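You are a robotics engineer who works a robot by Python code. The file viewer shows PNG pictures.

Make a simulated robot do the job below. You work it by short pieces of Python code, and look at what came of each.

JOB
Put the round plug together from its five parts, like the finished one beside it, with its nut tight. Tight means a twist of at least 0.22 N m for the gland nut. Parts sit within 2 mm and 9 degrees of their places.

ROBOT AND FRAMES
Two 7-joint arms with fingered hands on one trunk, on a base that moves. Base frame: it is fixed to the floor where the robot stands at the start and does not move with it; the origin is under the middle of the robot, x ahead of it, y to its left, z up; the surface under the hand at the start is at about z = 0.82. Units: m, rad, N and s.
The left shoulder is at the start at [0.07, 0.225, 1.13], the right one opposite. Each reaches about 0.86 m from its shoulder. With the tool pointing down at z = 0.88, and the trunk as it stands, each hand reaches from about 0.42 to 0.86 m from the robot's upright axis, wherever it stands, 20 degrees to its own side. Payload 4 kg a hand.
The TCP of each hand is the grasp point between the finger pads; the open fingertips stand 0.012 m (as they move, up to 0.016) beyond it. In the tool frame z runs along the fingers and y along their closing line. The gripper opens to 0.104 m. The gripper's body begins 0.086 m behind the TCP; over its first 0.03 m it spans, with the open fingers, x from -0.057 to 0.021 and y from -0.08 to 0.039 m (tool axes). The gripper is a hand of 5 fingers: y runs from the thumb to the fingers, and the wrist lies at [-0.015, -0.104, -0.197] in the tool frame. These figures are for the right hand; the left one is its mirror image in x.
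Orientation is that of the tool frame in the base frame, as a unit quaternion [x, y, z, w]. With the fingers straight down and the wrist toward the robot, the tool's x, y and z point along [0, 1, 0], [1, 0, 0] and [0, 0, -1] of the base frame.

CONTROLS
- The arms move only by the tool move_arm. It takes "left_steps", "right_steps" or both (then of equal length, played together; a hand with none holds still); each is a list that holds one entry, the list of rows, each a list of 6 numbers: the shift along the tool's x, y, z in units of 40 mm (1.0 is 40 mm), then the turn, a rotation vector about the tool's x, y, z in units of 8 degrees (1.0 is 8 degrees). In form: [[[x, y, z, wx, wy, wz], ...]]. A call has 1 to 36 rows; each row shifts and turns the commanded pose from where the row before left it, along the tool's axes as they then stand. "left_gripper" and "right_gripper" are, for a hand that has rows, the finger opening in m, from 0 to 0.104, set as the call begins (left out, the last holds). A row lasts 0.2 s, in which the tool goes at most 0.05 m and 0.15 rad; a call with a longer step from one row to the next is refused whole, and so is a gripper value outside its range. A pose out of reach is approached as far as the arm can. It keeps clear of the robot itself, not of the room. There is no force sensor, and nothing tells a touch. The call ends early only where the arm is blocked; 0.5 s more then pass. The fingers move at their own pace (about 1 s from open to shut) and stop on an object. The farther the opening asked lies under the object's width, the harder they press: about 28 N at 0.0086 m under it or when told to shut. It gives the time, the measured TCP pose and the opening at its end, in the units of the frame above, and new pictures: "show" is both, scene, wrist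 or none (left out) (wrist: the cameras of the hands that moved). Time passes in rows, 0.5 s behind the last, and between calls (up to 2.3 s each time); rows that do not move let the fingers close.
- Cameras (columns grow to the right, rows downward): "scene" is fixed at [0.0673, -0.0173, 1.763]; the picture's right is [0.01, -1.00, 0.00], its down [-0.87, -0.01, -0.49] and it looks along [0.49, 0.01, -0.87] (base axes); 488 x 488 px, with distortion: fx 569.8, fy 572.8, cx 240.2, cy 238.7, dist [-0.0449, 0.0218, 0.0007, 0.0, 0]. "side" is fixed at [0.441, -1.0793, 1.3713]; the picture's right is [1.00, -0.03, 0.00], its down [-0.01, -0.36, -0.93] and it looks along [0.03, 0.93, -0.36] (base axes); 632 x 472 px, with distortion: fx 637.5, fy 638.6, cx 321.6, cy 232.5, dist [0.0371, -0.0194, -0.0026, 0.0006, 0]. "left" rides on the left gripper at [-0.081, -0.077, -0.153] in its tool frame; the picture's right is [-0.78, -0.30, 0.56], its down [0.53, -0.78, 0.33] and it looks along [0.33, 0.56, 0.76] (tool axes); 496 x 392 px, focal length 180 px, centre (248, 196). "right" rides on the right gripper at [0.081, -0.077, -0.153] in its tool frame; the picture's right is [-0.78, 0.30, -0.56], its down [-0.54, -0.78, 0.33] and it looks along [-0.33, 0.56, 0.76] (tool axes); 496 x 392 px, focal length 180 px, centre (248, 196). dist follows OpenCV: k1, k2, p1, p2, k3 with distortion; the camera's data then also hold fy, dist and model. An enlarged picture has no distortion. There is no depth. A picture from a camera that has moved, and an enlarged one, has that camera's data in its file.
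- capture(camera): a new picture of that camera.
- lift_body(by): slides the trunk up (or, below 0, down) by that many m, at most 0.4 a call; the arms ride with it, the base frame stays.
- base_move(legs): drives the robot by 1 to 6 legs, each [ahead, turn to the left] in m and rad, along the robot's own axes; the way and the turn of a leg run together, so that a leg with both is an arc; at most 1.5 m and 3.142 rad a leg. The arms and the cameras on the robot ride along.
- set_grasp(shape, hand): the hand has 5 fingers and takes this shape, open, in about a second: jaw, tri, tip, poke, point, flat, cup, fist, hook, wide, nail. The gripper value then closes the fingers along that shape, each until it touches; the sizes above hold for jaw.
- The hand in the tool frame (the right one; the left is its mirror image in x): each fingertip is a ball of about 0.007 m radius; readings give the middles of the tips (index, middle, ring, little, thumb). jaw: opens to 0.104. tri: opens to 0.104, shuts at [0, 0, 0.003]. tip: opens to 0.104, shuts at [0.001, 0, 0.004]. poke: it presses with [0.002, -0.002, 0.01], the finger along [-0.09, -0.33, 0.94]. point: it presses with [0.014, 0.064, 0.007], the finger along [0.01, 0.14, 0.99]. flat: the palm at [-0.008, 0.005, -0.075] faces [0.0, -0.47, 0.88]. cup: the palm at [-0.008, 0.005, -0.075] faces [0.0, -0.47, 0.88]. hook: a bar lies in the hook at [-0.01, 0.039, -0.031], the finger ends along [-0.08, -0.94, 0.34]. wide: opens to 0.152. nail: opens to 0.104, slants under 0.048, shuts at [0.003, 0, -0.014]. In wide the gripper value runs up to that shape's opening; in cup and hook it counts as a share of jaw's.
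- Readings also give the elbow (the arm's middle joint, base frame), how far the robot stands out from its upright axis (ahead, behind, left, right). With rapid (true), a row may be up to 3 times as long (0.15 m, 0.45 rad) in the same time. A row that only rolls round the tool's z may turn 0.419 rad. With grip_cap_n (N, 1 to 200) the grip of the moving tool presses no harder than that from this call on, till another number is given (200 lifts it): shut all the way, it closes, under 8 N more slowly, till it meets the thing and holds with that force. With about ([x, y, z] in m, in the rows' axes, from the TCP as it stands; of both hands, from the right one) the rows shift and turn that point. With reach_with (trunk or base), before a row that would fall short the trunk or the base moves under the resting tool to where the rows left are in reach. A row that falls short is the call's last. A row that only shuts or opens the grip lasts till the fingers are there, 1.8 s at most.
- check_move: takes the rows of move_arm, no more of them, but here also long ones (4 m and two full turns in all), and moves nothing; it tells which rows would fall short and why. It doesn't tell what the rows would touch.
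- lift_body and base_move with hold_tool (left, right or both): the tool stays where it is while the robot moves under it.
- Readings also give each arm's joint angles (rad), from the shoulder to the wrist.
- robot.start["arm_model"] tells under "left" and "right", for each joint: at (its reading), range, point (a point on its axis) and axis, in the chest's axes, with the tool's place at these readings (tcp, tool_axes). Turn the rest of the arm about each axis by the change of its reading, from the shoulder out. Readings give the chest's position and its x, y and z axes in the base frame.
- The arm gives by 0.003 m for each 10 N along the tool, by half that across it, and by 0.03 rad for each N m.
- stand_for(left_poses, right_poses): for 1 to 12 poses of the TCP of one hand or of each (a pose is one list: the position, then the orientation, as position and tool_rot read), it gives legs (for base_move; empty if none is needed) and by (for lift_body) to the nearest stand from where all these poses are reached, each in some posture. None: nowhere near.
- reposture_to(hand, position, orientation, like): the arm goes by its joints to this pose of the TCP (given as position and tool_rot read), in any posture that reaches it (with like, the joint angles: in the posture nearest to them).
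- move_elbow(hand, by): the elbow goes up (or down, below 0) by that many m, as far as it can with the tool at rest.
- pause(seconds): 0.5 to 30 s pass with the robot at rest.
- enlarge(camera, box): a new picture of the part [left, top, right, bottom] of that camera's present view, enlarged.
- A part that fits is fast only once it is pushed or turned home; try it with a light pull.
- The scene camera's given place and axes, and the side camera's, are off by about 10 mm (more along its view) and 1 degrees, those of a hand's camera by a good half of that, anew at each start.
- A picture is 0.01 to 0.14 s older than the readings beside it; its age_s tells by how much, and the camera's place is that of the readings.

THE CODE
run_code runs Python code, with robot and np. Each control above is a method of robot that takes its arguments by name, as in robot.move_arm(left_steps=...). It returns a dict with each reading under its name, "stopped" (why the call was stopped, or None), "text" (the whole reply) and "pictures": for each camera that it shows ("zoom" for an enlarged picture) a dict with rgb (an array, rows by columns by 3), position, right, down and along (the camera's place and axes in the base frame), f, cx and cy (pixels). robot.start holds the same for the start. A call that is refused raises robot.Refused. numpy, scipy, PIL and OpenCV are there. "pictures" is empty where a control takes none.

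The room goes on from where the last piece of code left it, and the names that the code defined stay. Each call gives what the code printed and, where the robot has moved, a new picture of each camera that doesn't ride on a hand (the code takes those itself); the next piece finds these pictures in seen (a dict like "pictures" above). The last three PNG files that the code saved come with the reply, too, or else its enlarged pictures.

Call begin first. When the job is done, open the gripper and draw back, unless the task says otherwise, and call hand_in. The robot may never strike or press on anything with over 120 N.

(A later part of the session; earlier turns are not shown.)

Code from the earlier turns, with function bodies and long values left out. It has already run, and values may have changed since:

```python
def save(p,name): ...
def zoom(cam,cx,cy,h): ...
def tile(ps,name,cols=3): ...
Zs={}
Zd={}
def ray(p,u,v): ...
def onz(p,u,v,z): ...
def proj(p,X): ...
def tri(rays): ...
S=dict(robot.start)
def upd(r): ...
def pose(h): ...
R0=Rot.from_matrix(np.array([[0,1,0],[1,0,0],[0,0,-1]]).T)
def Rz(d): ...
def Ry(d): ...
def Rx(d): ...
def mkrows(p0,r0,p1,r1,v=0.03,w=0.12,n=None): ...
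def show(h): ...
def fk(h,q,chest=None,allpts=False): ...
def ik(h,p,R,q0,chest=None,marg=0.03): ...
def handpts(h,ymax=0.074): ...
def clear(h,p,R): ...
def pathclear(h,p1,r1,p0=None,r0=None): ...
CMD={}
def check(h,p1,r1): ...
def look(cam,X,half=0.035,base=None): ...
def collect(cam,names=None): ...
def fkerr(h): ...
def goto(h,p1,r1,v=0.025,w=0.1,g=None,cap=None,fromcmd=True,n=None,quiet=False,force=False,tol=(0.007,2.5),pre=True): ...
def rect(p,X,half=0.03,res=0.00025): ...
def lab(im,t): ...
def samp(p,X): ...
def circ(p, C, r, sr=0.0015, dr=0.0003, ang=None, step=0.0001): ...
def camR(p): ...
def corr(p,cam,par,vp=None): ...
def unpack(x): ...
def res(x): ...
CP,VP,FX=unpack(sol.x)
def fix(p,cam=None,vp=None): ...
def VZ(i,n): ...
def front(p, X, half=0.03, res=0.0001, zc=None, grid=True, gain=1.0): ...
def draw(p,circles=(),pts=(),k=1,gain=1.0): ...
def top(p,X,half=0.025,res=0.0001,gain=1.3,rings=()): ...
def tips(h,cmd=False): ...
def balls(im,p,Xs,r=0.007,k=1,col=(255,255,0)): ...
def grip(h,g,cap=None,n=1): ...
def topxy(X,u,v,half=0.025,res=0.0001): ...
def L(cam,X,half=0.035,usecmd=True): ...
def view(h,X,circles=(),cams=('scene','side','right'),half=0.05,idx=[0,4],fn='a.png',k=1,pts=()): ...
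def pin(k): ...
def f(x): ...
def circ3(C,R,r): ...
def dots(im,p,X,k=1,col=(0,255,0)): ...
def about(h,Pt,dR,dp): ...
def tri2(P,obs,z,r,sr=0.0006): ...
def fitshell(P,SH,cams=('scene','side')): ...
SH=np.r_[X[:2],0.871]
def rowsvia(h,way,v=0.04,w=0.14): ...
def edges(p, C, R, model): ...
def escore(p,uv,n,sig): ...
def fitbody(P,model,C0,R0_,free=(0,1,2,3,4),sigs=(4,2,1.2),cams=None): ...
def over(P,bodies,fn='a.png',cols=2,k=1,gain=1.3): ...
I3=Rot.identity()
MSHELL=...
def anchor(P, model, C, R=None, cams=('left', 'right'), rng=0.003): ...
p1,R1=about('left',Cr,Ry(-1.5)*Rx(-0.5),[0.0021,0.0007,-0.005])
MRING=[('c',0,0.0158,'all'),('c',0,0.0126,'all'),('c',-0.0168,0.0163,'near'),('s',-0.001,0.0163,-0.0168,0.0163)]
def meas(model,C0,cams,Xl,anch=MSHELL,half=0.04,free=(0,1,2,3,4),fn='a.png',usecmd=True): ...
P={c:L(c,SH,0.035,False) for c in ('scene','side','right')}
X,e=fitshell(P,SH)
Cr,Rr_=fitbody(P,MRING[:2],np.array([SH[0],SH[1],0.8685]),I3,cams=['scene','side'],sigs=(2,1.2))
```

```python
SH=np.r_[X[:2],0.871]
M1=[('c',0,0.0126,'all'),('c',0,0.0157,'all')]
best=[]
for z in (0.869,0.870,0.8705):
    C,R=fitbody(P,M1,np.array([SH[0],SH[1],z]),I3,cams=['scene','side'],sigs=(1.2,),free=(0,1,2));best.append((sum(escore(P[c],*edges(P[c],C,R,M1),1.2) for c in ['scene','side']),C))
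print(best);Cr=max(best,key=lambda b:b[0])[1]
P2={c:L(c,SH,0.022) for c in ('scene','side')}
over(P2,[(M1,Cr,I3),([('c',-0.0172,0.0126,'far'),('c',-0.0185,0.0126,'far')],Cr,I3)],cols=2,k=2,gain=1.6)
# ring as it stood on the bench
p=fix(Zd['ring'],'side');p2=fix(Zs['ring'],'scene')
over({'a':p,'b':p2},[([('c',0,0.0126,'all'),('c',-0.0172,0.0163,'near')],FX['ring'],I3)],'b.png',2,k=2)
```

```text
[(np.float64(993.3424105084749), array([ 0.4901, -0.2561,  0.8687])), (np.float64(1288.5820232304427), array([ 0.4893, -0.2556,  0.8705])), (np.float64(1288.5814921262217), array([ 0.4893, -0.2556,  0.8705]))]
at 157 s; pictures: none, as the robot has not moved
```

View /workdir/runs/start0/a.png

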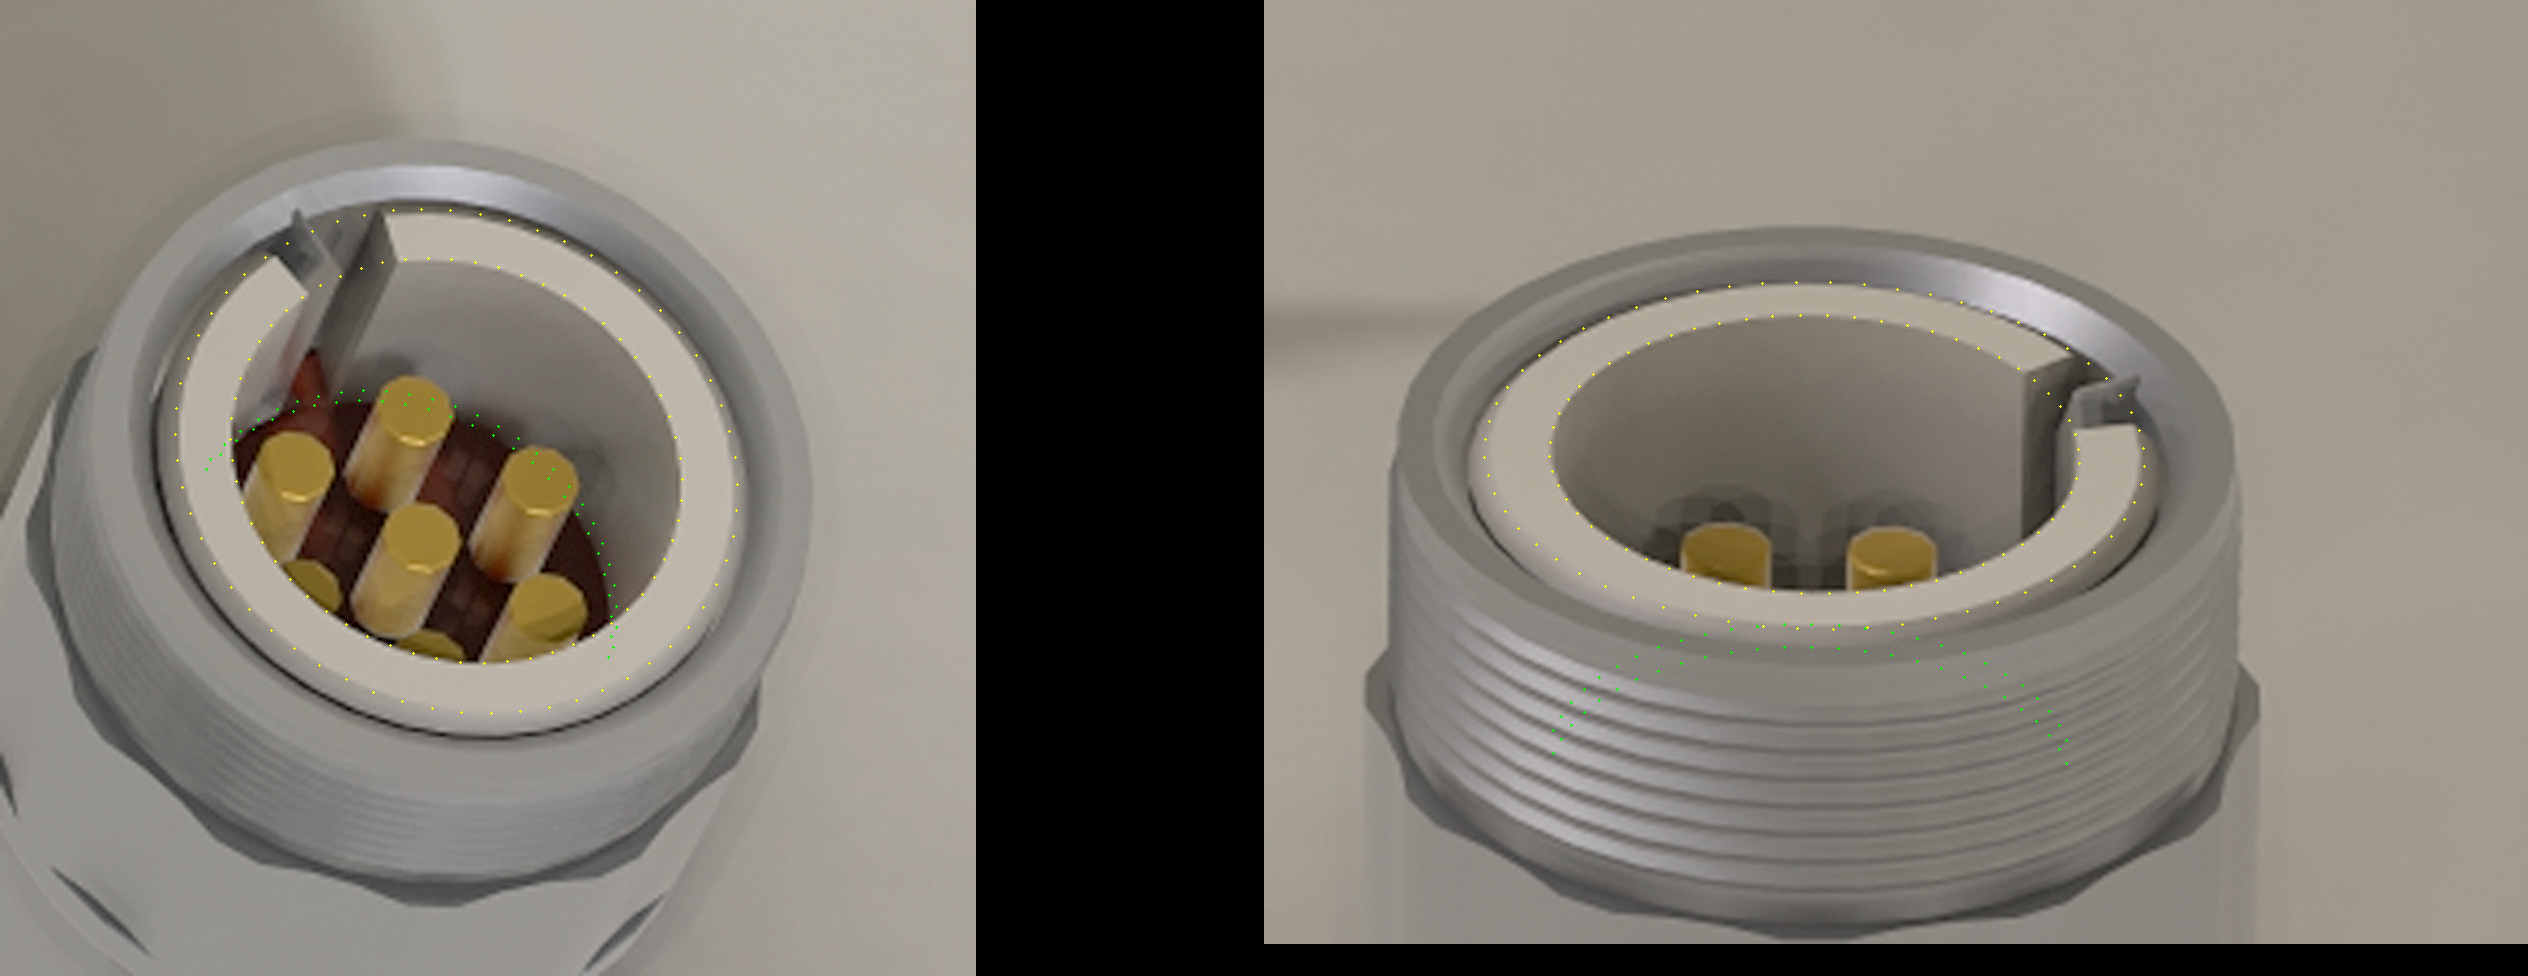

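View /workdir/runs/start0/b.png

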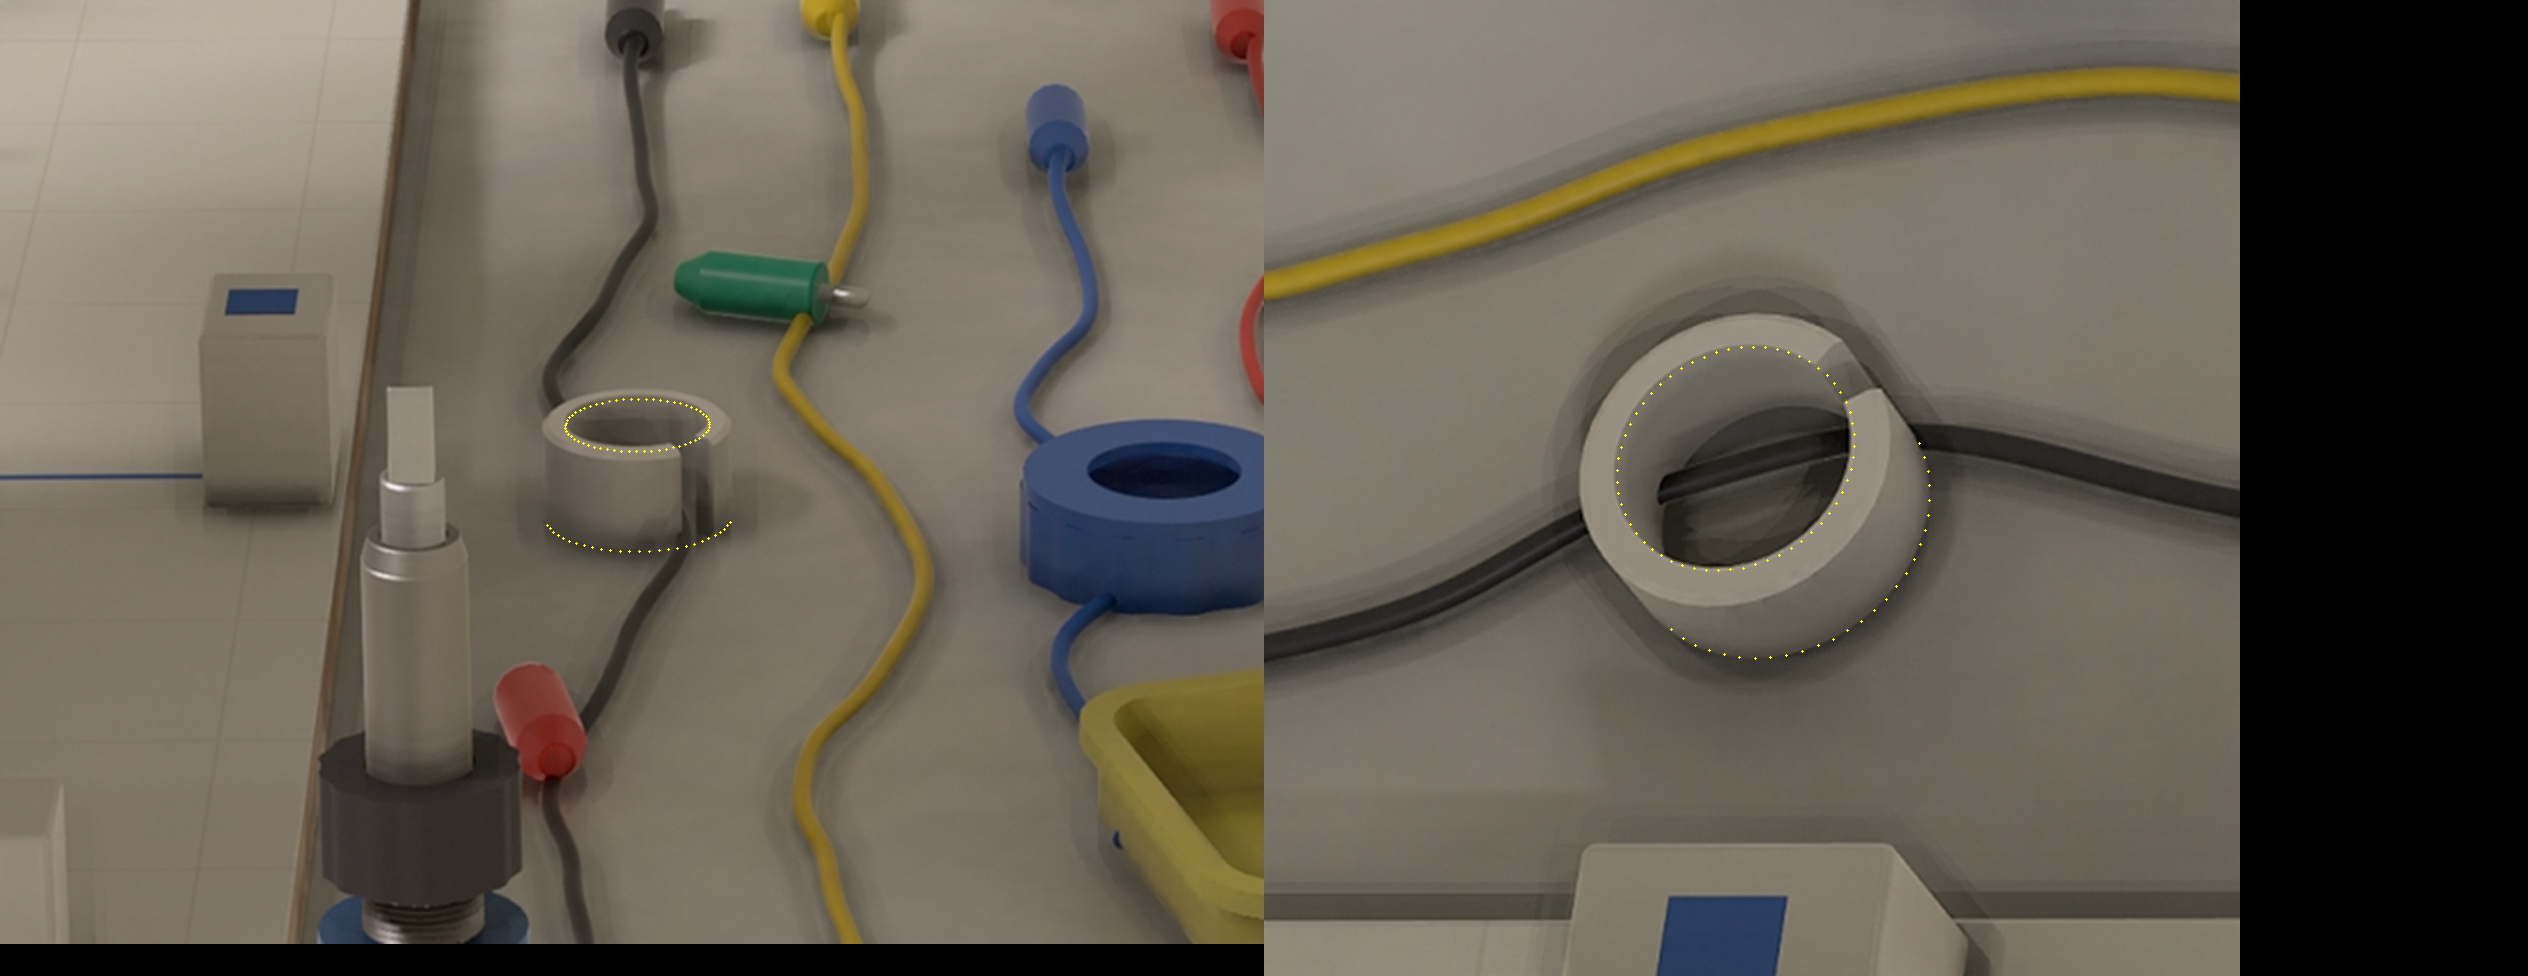

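```python
ps=[VZ(i,'ring') for i in (0,10,15,14)]
for p in ps:
    C,R=fitbody({'a':p},M1,FX['ring'].copy(),I3,free=(0,1),sigs=(1.2,))
    hs=np.arange(0.015,0.021,0.0002);sc_=[escore(p,*edges(p,C,I3,[('c',-h,0.0126,'far')]),1.2) for h in hs];print('bench',hs[np.argmax(sc_)])
for c in ('scene','right'):
    p=P[c];C,R=fitbody({'a':p},M1,Cr.copy(),I3,free=(0,1),sigs=(2,1.2))
    sc_=[escore(p,*edges(p,C,I3,[('c',-h,0.0126,'far')]),1.2) for h in hs];print('in shell',c,hs[np.argmax(sc_)])
BT=FX['boot'].copy()
MBOOT=[('c',0,0.0044,'all'),('c',0,0.0074,'far'),('s',0,0.0074,-0.0252,0.0118),('c',-0.0252,0.0193,'all'),('c',-0.0283,0.0193,'near')]
Pb={c:L(c,BT-[0,0,0.015],0.03) for c in ('scene','side')};Pb['left']=L('left',BT-[0,0,0.015],0.03)
C,R=fitbody(Pb,MBOOT,BT,I3,cams=['scene','side'],sigs=(2,1.2));print(C,R.as_rotvec(degrees=True))
over(Pb,[(MBOOT,C,R)],cols=3,gain=2.0)
```

```text
bench 0.01880000000000001
bench 0.01920000000000001
bench 0.01920000000000001
bench 0.01880000000000001
in shell scene 0.01860000000000001
in shell right 0.01860000000000001
[0.5628 0.0093 0.8512] [-0.1555 -0.026   0.    ]
at 157 s; pictures: a.png
```

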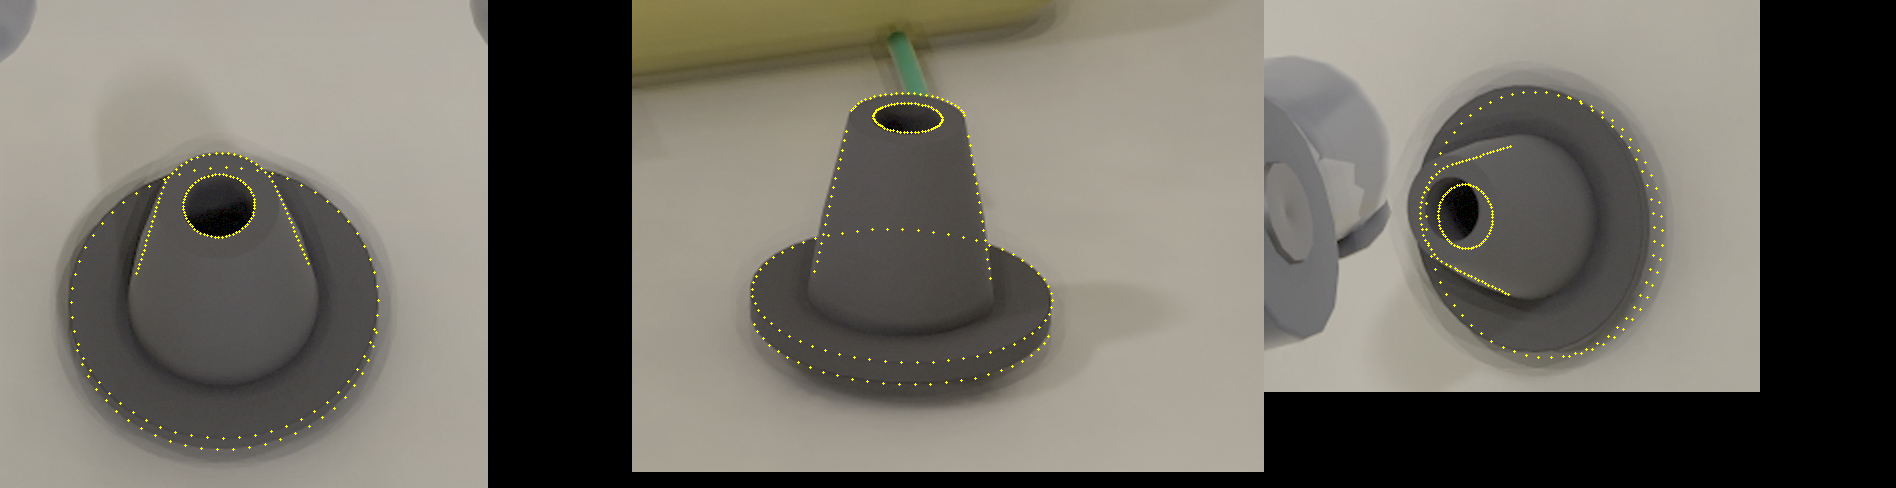

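```python
TZ=0.818
BT=C.copy();Rb=Rz(-90)*R0
goto('left',[BT[0]-0.012,BT[1]-0.001,0.90],Rb,g=0.036,force=True,v=0.015)
goto('left',[BT[0],BT[1]-0.001,0.865],Rb,force=True,v=0.008)
goto('left',[BT[0],BT[1]-0.001,0.839],Rb,force=True,v=0.005)
P=view('left',BT-[0,0,0.01],[(BT,0.0074),(BT-[0,0,0.0252],0.0193)],cams=('scene','side','left'),half=0.04)
```

```text
left at [0.5508 0.0072 0.9006] err mm [-0.  -1.1  0.6] deg [-0.11 -0.    0.11] w 0.0355 chest z 1.2512
left at [0.5632 0.0088 0.8652] err mm [0.4 0.5 0.2] deg [-0.11 -0.11  0.11] w 0.0355 chest z 1.2523
left at [0.5643 0.0083 0.8404] err mm [ 1.5 -0.   1.4] deg [ 0.    0.   -0.46] w 0.0355 chest z 1.2523
at 162 s; pictures: scene, side, a.png
```

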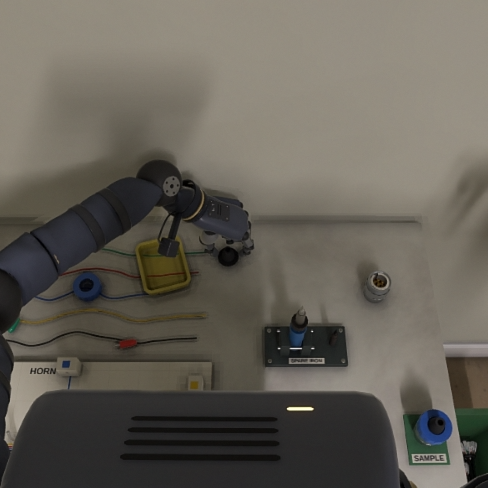

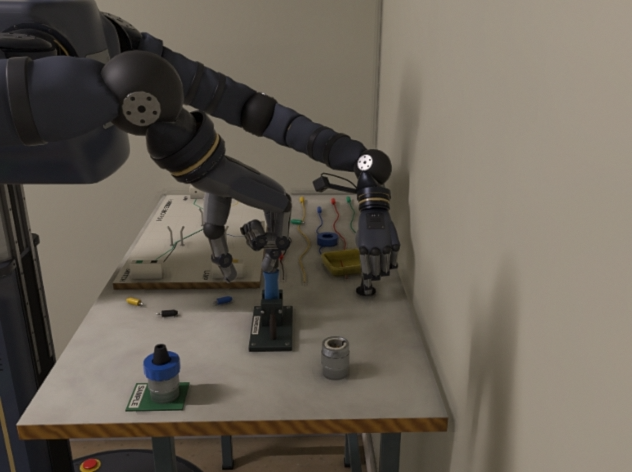

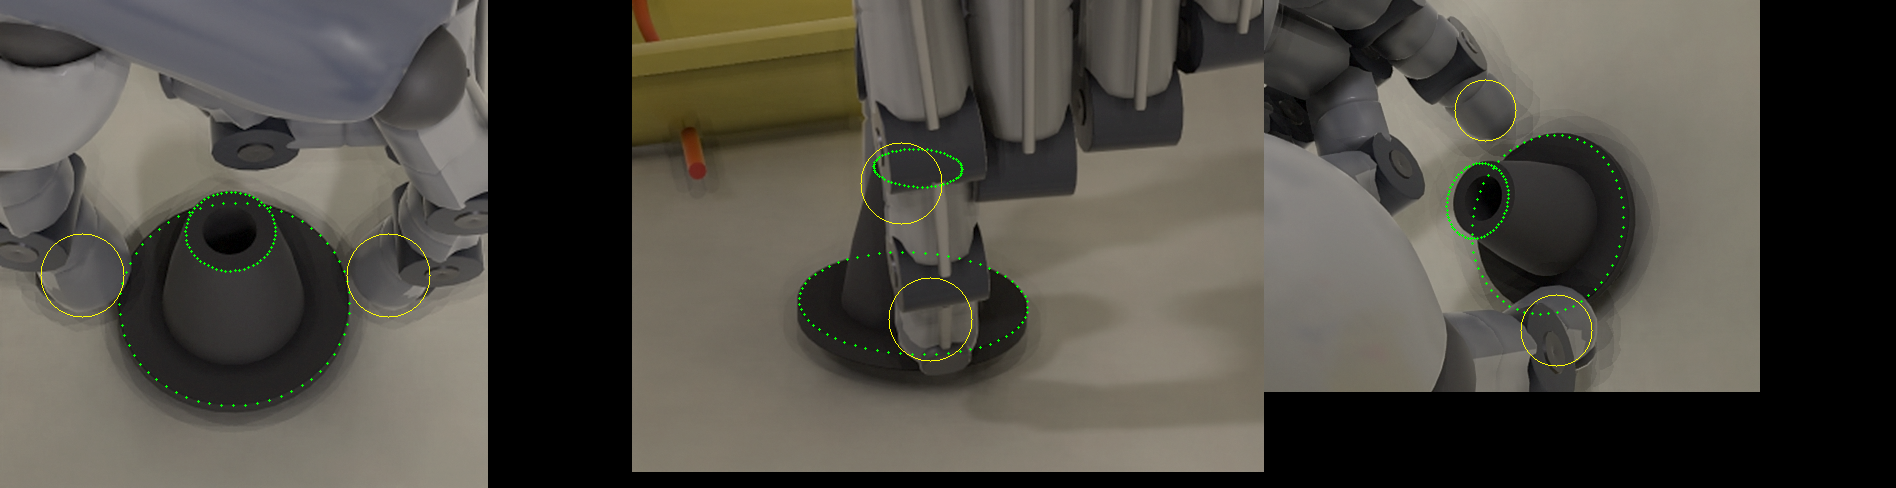

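```python
goto('left',CMD['left'][0]+[-0.0011,0.0002,-0.001],Rb,force=True,v=0.005)
grip('left',0.027,None,3)
grip('left',0.0,4,4)
grip('left',0.0,7,2)
goto('left',CMD['left'][0]+[-0.003,0,0.02],Rb,force=True,v=0.005)
Pb={c:L(c,BT+[0,0,0.005],0.035) for c in ('scene','side','left')}
C,R=fitbody(Pb,MBOOT,BT+[-0.003,0,0.02],I3,cams=['scene','side'],sigs=(3,2,1.2));print(C,R.as_rotvec(degrees=True),C-CMD['left'][0])
over(Pb,[(MBOOT,C,R)],cols=3,gain=1.7)
```

```text
left at [0.5632 0.0089 0.8418] err mm [1.5 0.4 3.8] deg [-0.11 -0.   -0.46] w 0.0355 chest z 1.2523
grip 0.025 [[-0.0007, 0.0207, 0.0035], [0.0089, -0.0042, -0.0476], [0.0004, -0.0218, 0.0033]] pos-cmd [1.5 0.6 3.7]
grip 0.0152 [[-0.0015, 0.0138, 0.0037], [0.0079, -0.0046, -0.0527], [-0.0005, -0.0153, 0.0029]] pos-cmd [1.4 0.6 3.7]
grip 0.0144 [[-0.0015, 0.0138, 0.0037], [0.0087, -0.003, -0.0576], [-0.0005, -0.0153, 0.0029]] pos-cmd [1.4 0.5 3.8]
left at [0.559  0.0081 0.8594] err mm [ 0.3 -0.4  1.4] deg [ 0.   -0.11 -0.23] w 0.0143 chest z 1.2523
[0.559  0.0083 0.8709] [ 1.6006 -0.5584  0.    ] [ 0.0003 -0.0002  0.0129]
at 167 s; pictures: scene, side, a.png
```

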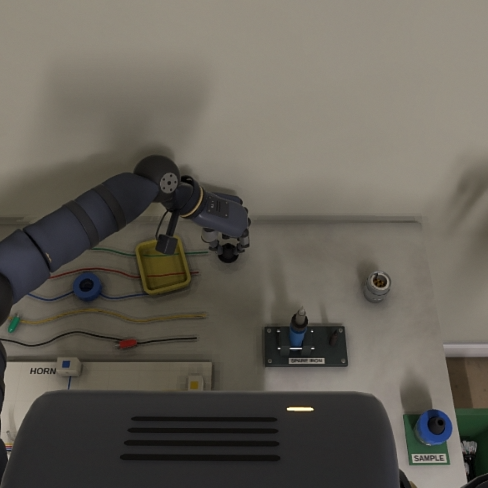

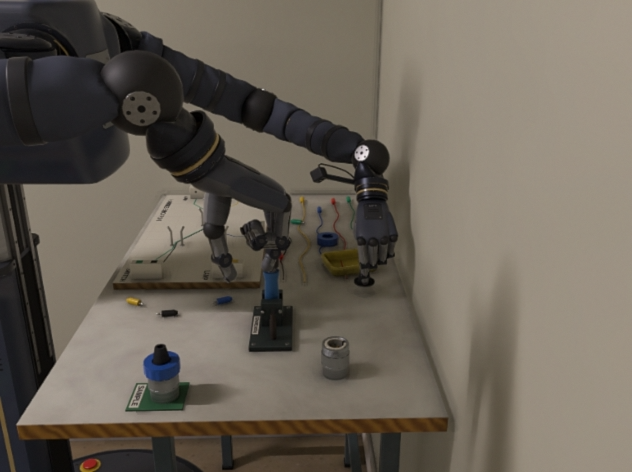

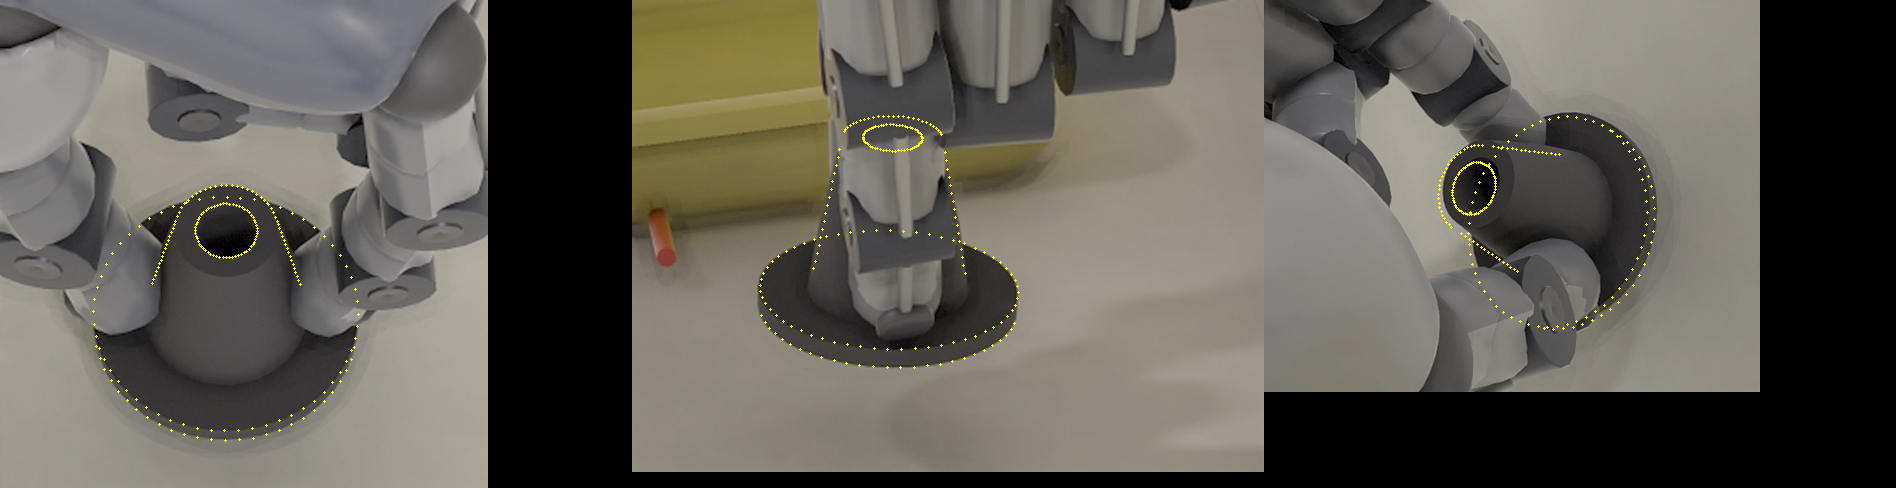

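```python
goto('left',[0.52,0.0,0.97],Rb,force=True,v=0.015)
goto('left',[0.51,-0.2,0.98],Rb,v=0.02)
goto('left',[SH[0]-0.0003,SH[1]+0.0005,0.93],Rb,v=0.015)
goto('left',[SH[0]-0.0003,SH[1]+0.0005,0.897],Rb,v=0.006);print(S['left_elbow'])
Pb={c:L(c,SH+[0,0,0.012],0.04) for c in ('scene','side','left')}
C,R=fitbody(Pb,MBOOT,np.array([SH[0],SH[1],0.91]),I3,cams=['scene','side'],sigs=(4,2,1.2));print((C-SH)*1000,R.as_rotvec(degrees=True),(C+R.apply([0,0,-0.0283])-SH)*1000)
anchor(Pb,MBOOT,C,R)
over(Pb,[(MSHELL,SH,I3),(MBOOT,C,R)],cols=3,gain=1.7)
```

```text
left at [ 0.5205 -0.001   0.9702] err mm [ 0.5 -1.   0.2] deg [ 0.   -0.11 -0.23] w 0.0143 chest z 1.2504
left at [ 0.5101 -0.2028  0.9818] err mm [ 0.1 -2.8  1.8] deg [ 0.    0.   -0.34] w 0.0143 chest z 1.2513
left at [ 0.4893 -0.254   0.9292] err mm [-0.   0.9 -0.8] deg [ 0.    0.   -0.34] w 0.0146 chest z 1.2513
left at [ 0.49   -0.254   0.8972] err mm [0.7 0.9 0.2] deg [ 0.    0.   -0.34] w 0.0146 chest z 1.2504
[0.3676, 0.1257, 1.1466]
[-1.0746  1.2226 37.5395] [ 1.7176 -0.4778  0.    ] [-0.8386  2.0708  9.2532]
left anchor [ 1.27 -1.51]
at 175 s; pictures: scene, side, a.png
```

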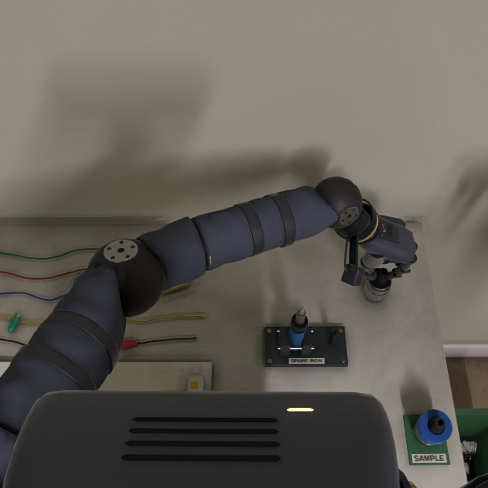

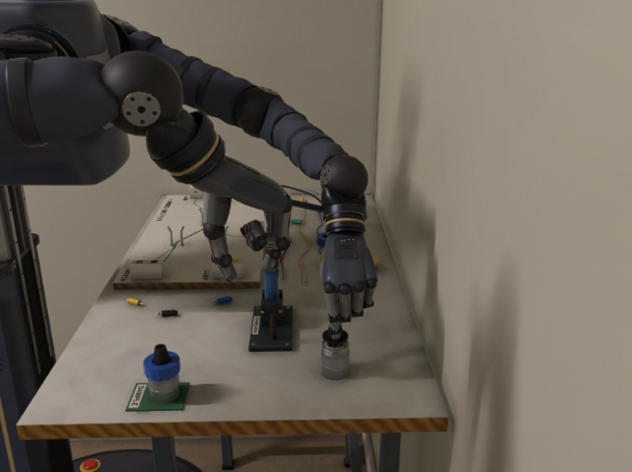

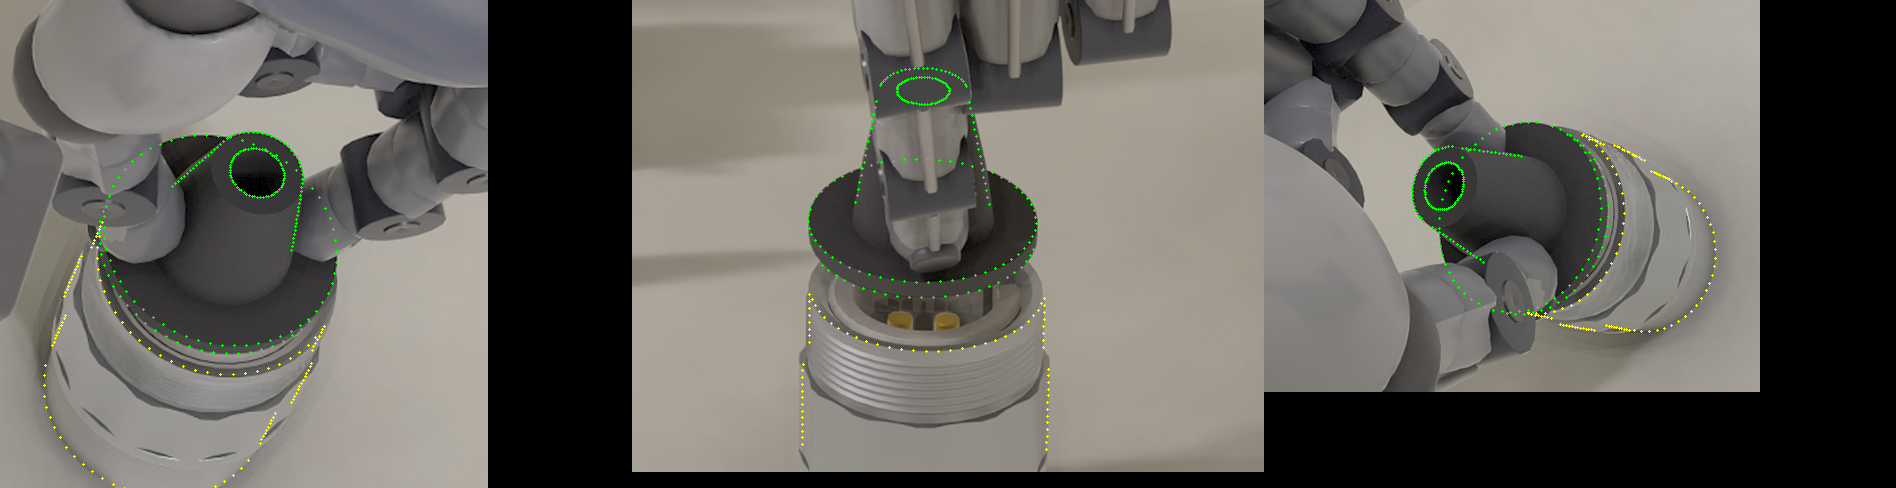

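```python
SH=np.array([0.4893,-0.2555,0.871])
F=C+R.apply([0,0,-0.0283])
p1,R1=about('left',F,Rx(-1.6)*Ry(0.4),np.r_[(SH-F)[:2],-0.003])
goto('left',p1,R1,v=0.002)
def mboot(z):
    Pb={c:L(c,SH+[0,0,0.012],0.04) for c in ('scene','side')}
    C,R=fitbody(Pb,MBOOT,np.array([SH[0],SH[1],z]),I3,sigs=(3,2,1.2));F=C+R.apply([0,0,-0.0283])
    print('top',(C-SH)*1000,'tilt',R.as_rotvec(degrees=True),'flange',(F-SH)*1000)
    over(Pb,[(MSHELL,SH,I3),(MBOOT,C,R)],cols=2,gain=1.7);return C,R,F
C,R,F=mboot(0.9055)
goto('left',CMD['left'][0]+np.r_[(SH-F)[:2]*0.8,-0.0045],R1,v=0.001)
C,R,F=mboot(C[2]-0.0045)
```

```text
left at [ 0.4909 -0.2561  0.8941] err mm [0.9 0.5 0.1] deg [ 0.11  0.17 -0.34] w 0.0146 chest z 1.2504
top [-0.4761 -0.6476 35.2537] tilt [ 0.4438 -0.3879  0.    ] flange [-0.2844 -0.4284  6.9552]
left at [ 0.4893 -0.2572  0.8904] err mm [-0.9 -0.9  0.9] deg [ 0.11  0.17 -0.34] w 0.0162 chest z 1.2504
top [ 0.3541  0.1315 31.0043] tilt [-0.7234  0.0462  0.    ] flange [ 0.3313 -0.2258  2.7066]
at 177 s; pictures: scene, side, a.png
```

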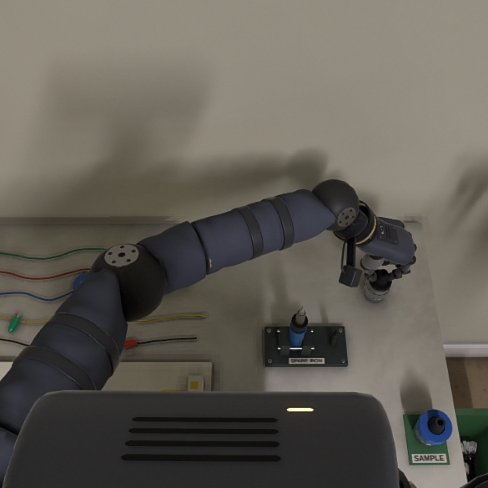

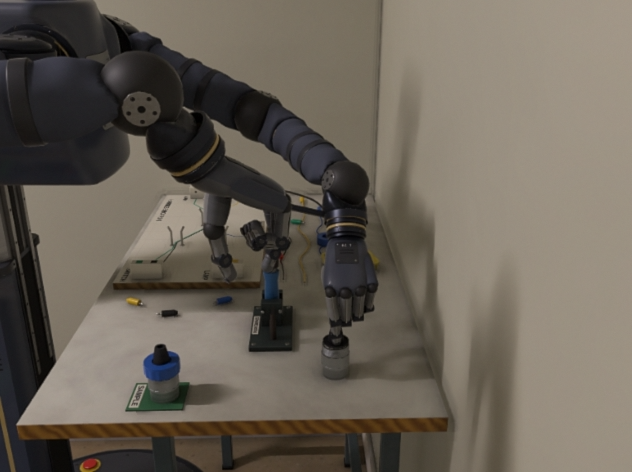

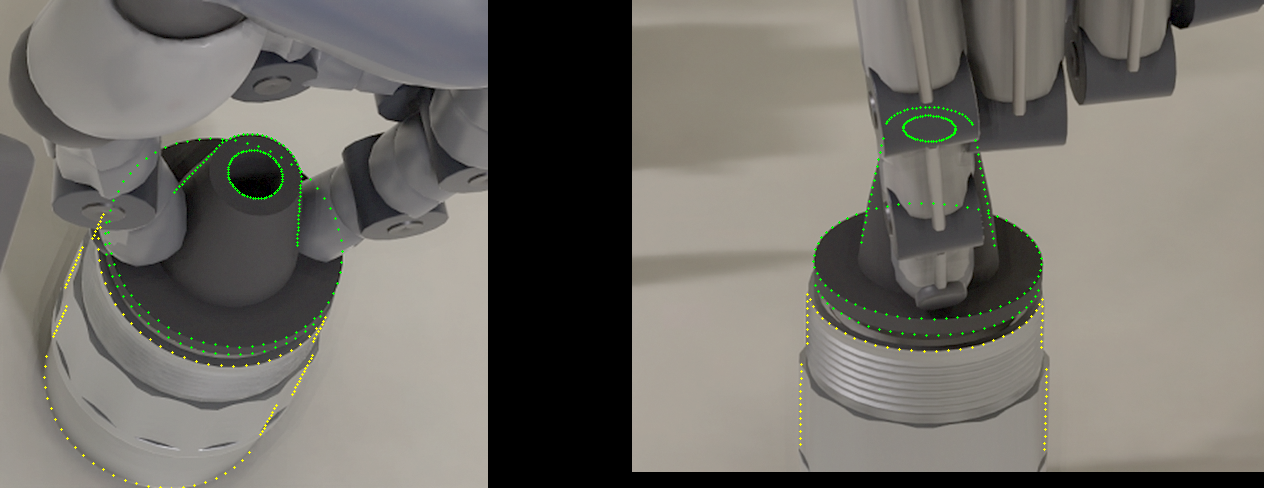

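```python
goto('left',CMD['left'][0]+[-0.0002,0.0001,-0.0035],R1,v=0.001)
C,R,F=mboot(0.8995)
grip('left',0.036,None,4)
goto('left',CMD['left'][0]+[0,0,0.04],R1,v=0.008)
goto('left',[0.51,-0.2,0.99],Rb,v=0.02)
goto('left',[0.50,0.1,1.0],Rb,v=0.03)
C,R,F=mboot(0.8993)
```

```text
left at [ 0.4904 -0.2567  0.8874] err mm [ 0.4 -0.5  1.4] deg [ 0.11  0.17 -0.34] w 0.0164 chest z 1.2504
top [ 0.6074 -0.1034 28.2868] tilt [-0.4754 -0.4002  0.    ] flange [ 0.8051 -0.3382 -0.0116]
grip 0.0371 [[0.0008, 0.0258, 0.0037], [0.009, -0.0032, -0.0482], [0.0005, -0.0257, 0.0022]] pos-cmd [ 0.4 -0.   0.2]
left at [ 0.4926 -0.2552  0.928 ] err mm [2.6 1.  2. ] deg [ 0.11  0.17 -0.34] w 0.0371 chest z 1.2504
left at [ 0.5083 -0.1995  0.9917] err mm [-1.7  0.5  1.7] deg [ 0.11 -0.23 -0.23] w 0.0371 chest z 1.2493
left at [0.4997 0.102  0.9993] err mm [-0.3  2.  -0.7] deg [ 0.11 -0.23 -0.23] w 0.0371 chest z 1.2481
top [ 0.8207 -0.3736 28.059 ] tilt [ 0.0256 -0.2441  0.    ] flange [ 0.9413 -0.3609 -0.2407]
at 186 s; pictures: scene, side, a.png
```

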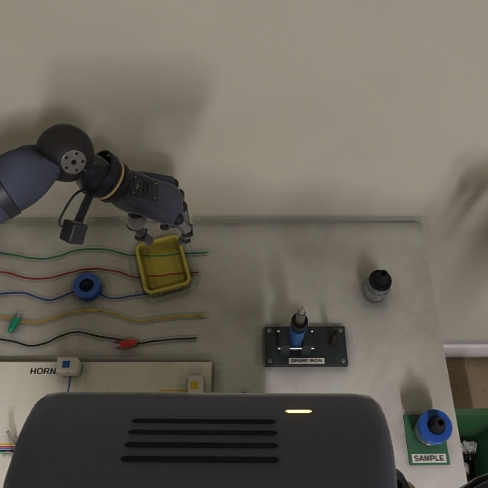

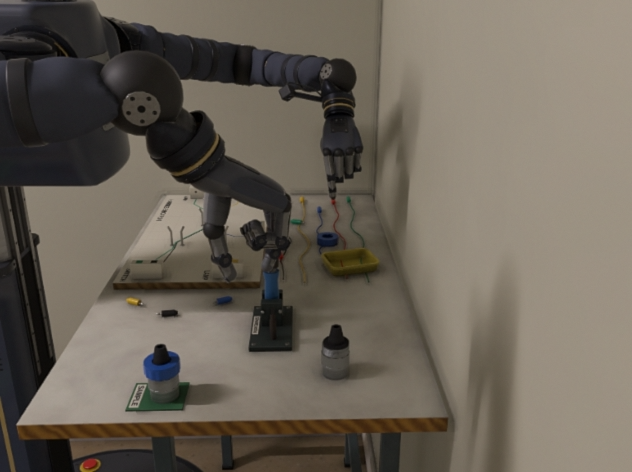

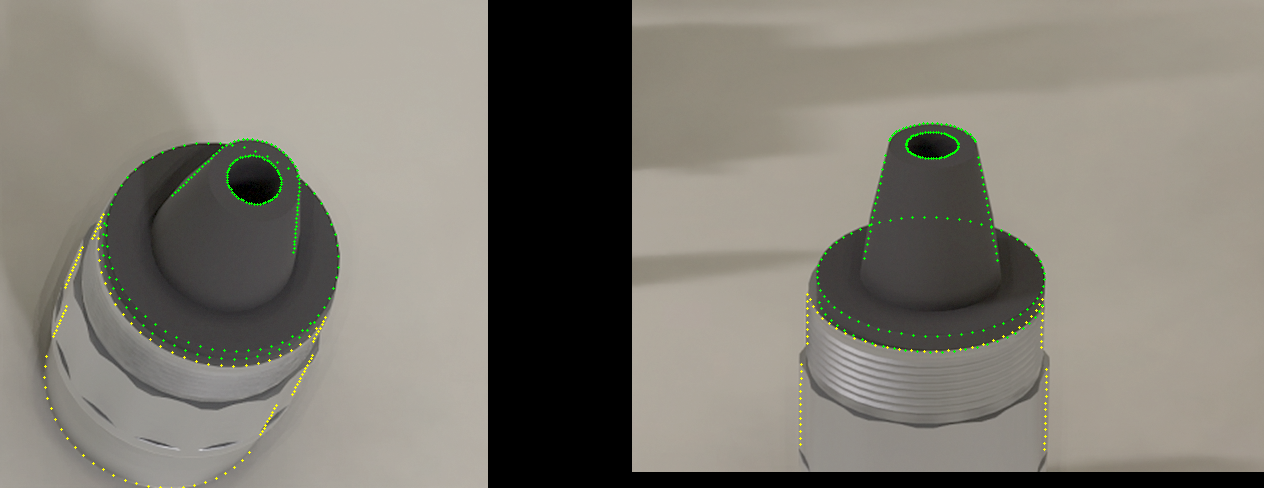

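```python
upd(robot.set_grasp(shape='tri',hand='left'))
NT=FX['nut'].copy()
MNUT=[('c',0,0.0131,'all'),('c',0,0.0243,'all'),('s',-0.002,0.0248,-0.018,0.0248)]
Pn={c:L(c,NT,0.04) for c in ('scene','side')}
C,R=fitbody(Pn,MNUT,NT,I3,sigs=(2,1.2),free=(0,1,2));print(C)
NT=C
goto('left',[NT[0],NT[1],0.92],Rb,g=0.066)
goto('left',[NT[0]-0.0005,NT[1],0.86],Rb,v=0.012)
goto('left',[NT[0]-0.0005,NT[1],0.8335],Rb,v=0.005)
P=view('left',NT,[(NT,0.0243)],cams=('scene','side','left'),half=0.055,idx=[0,1,4]);print(S['left_fingertips'])
```

```text
[0.5006 0.2642 0.8361]
left at [0.5034 0.2666 0.9186] err mm [ 2.8  2.4 -1.4] deg [ 0.11 -0.23 -0.23] w 0.0671 chest z 1.2506
left at [0.5027 0.2661 0.8588] err mm [ 2.6  1.9 -1.2] deg [ 0.11 -0.23 -0.23] w 0.0671 chest z 1.2496
left at [0.503  0.2651 0.8338] err mm [2.9 0.9 0.3] deg [ 0.11 -0.23 -0.23] w 0.0671 chest z 1.2496
[[-0.0071, 0.0403, 0.0035], [0.0091, 0.0399, 0.0036], [0.0246, -0.0069, -0.0546], [0.0362, -0.0077, -0.0605], [0.0001, -0.0404, 0.003]]
at 192 s; pictures: scene, side, a.png
```

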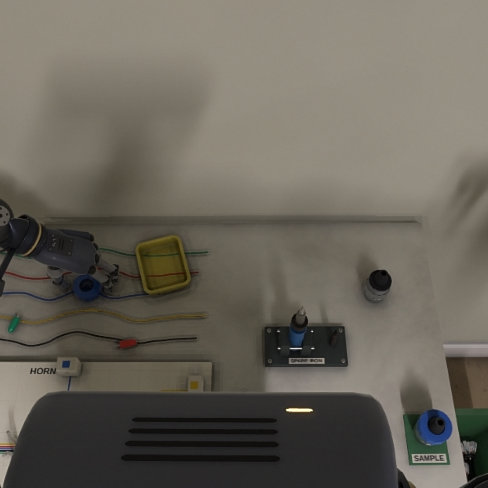

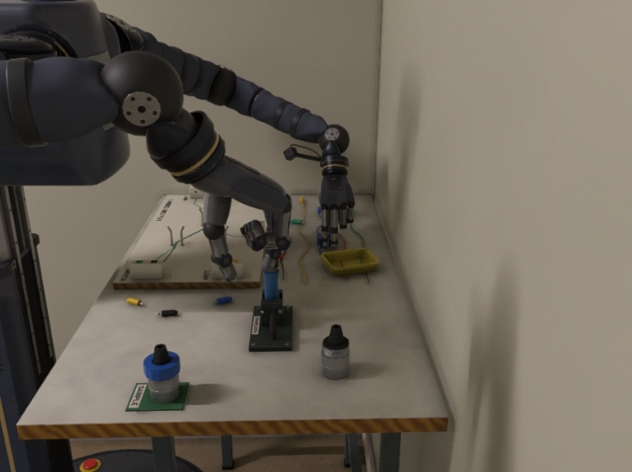

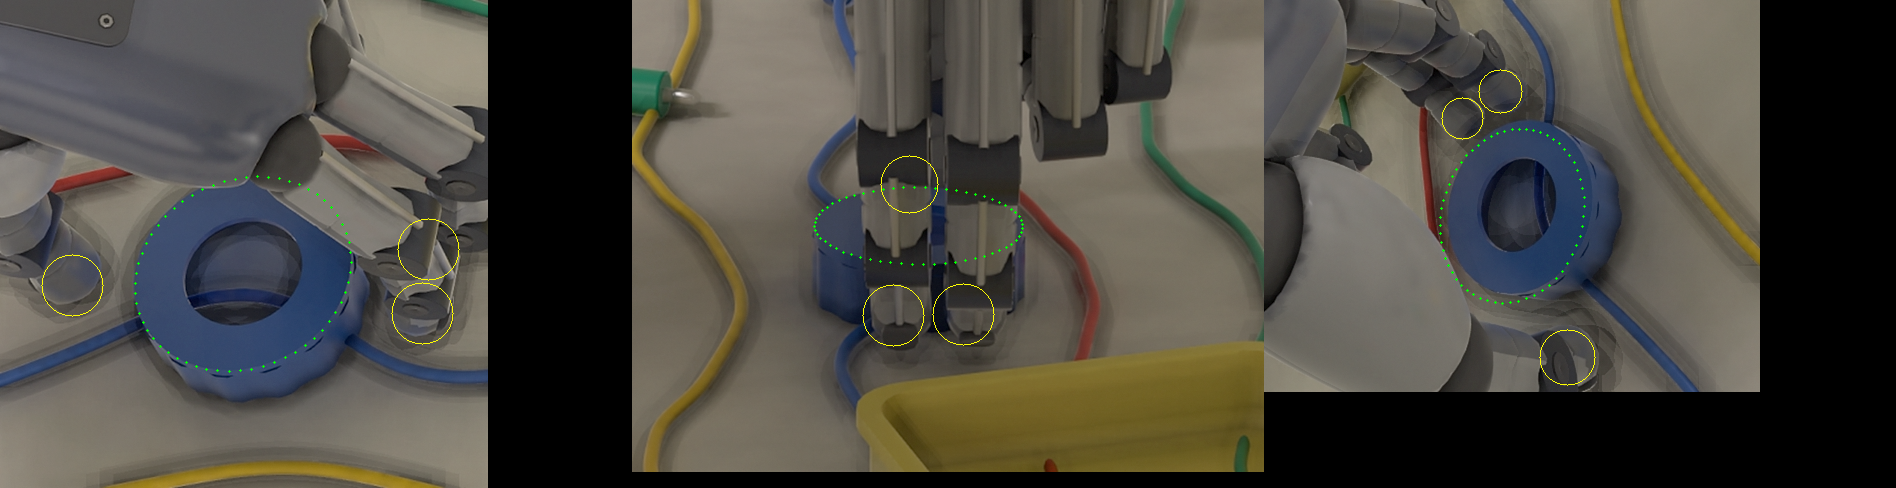

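```python
goto('left',CMD['left'][0]+[-0.002,-0.0008,0],Rb,v=0.005)
grip('left',0.054,None,3)
grip('left',0.0,5,4)
grip('left',0.0,10,2)
goto('left',CMD['left'][0]+[0,0,0.025],Rb,v=0.005)
Pn={c:L(c,NT+[0,0,0.02],0.045) for c in ('scene','side','left')}
C,R=fitbody(Pn,MNUT,NT+[0,0,0.025],I3,cams=['scene','side'],sigs=(3,2,1.2));print(C,R.as_rotvec(degrees=True),C-CMD['left'][0])
over(Pn,[(MNUT,C,R)],cols=3,gain=1.5)
```

```text
left at [0.501  0.2643 0.8359] err mm [2.9 0.9 2.4] deg [ 0.11 -0.23 -0.23] w 0.0671 chest z 1.2496
grip 0.0534 [[-0.0084, 0.0347, 0.0041], [0.0088, 0.0349, 0.0037], [0.0011, -0.0341, 0.0026]] pos-cmd [2.9 1.1 2.3]
grip 0.0442 [[-0.0091, 0.0292, 0.0036], [0.0088, 0.029, 0.0043], [0.0004, -0.0298, 0.003]] pos-cmd [2.9 1.1 2.3]
grip 0.0423 [[-0.0093, 0.0276, 0.0034], [0.0086, 0.0282, 0.0038], [0.0004, -0.0298, 0.003]] pos-cmd [2.9 1.  2.4]
left at [0.5013 0.2645 0.8601] err mm [3.2 1.1 1.6] deg [ 0.11 -0.23 -0.23] w 0.042 chest z 1.2496
[0.5013 0.264  0.8612] [0.574 0.534 0.   ] [0.0032 0.0005 0.0027]
at 198 s; pictures: scene, side, a.png
```

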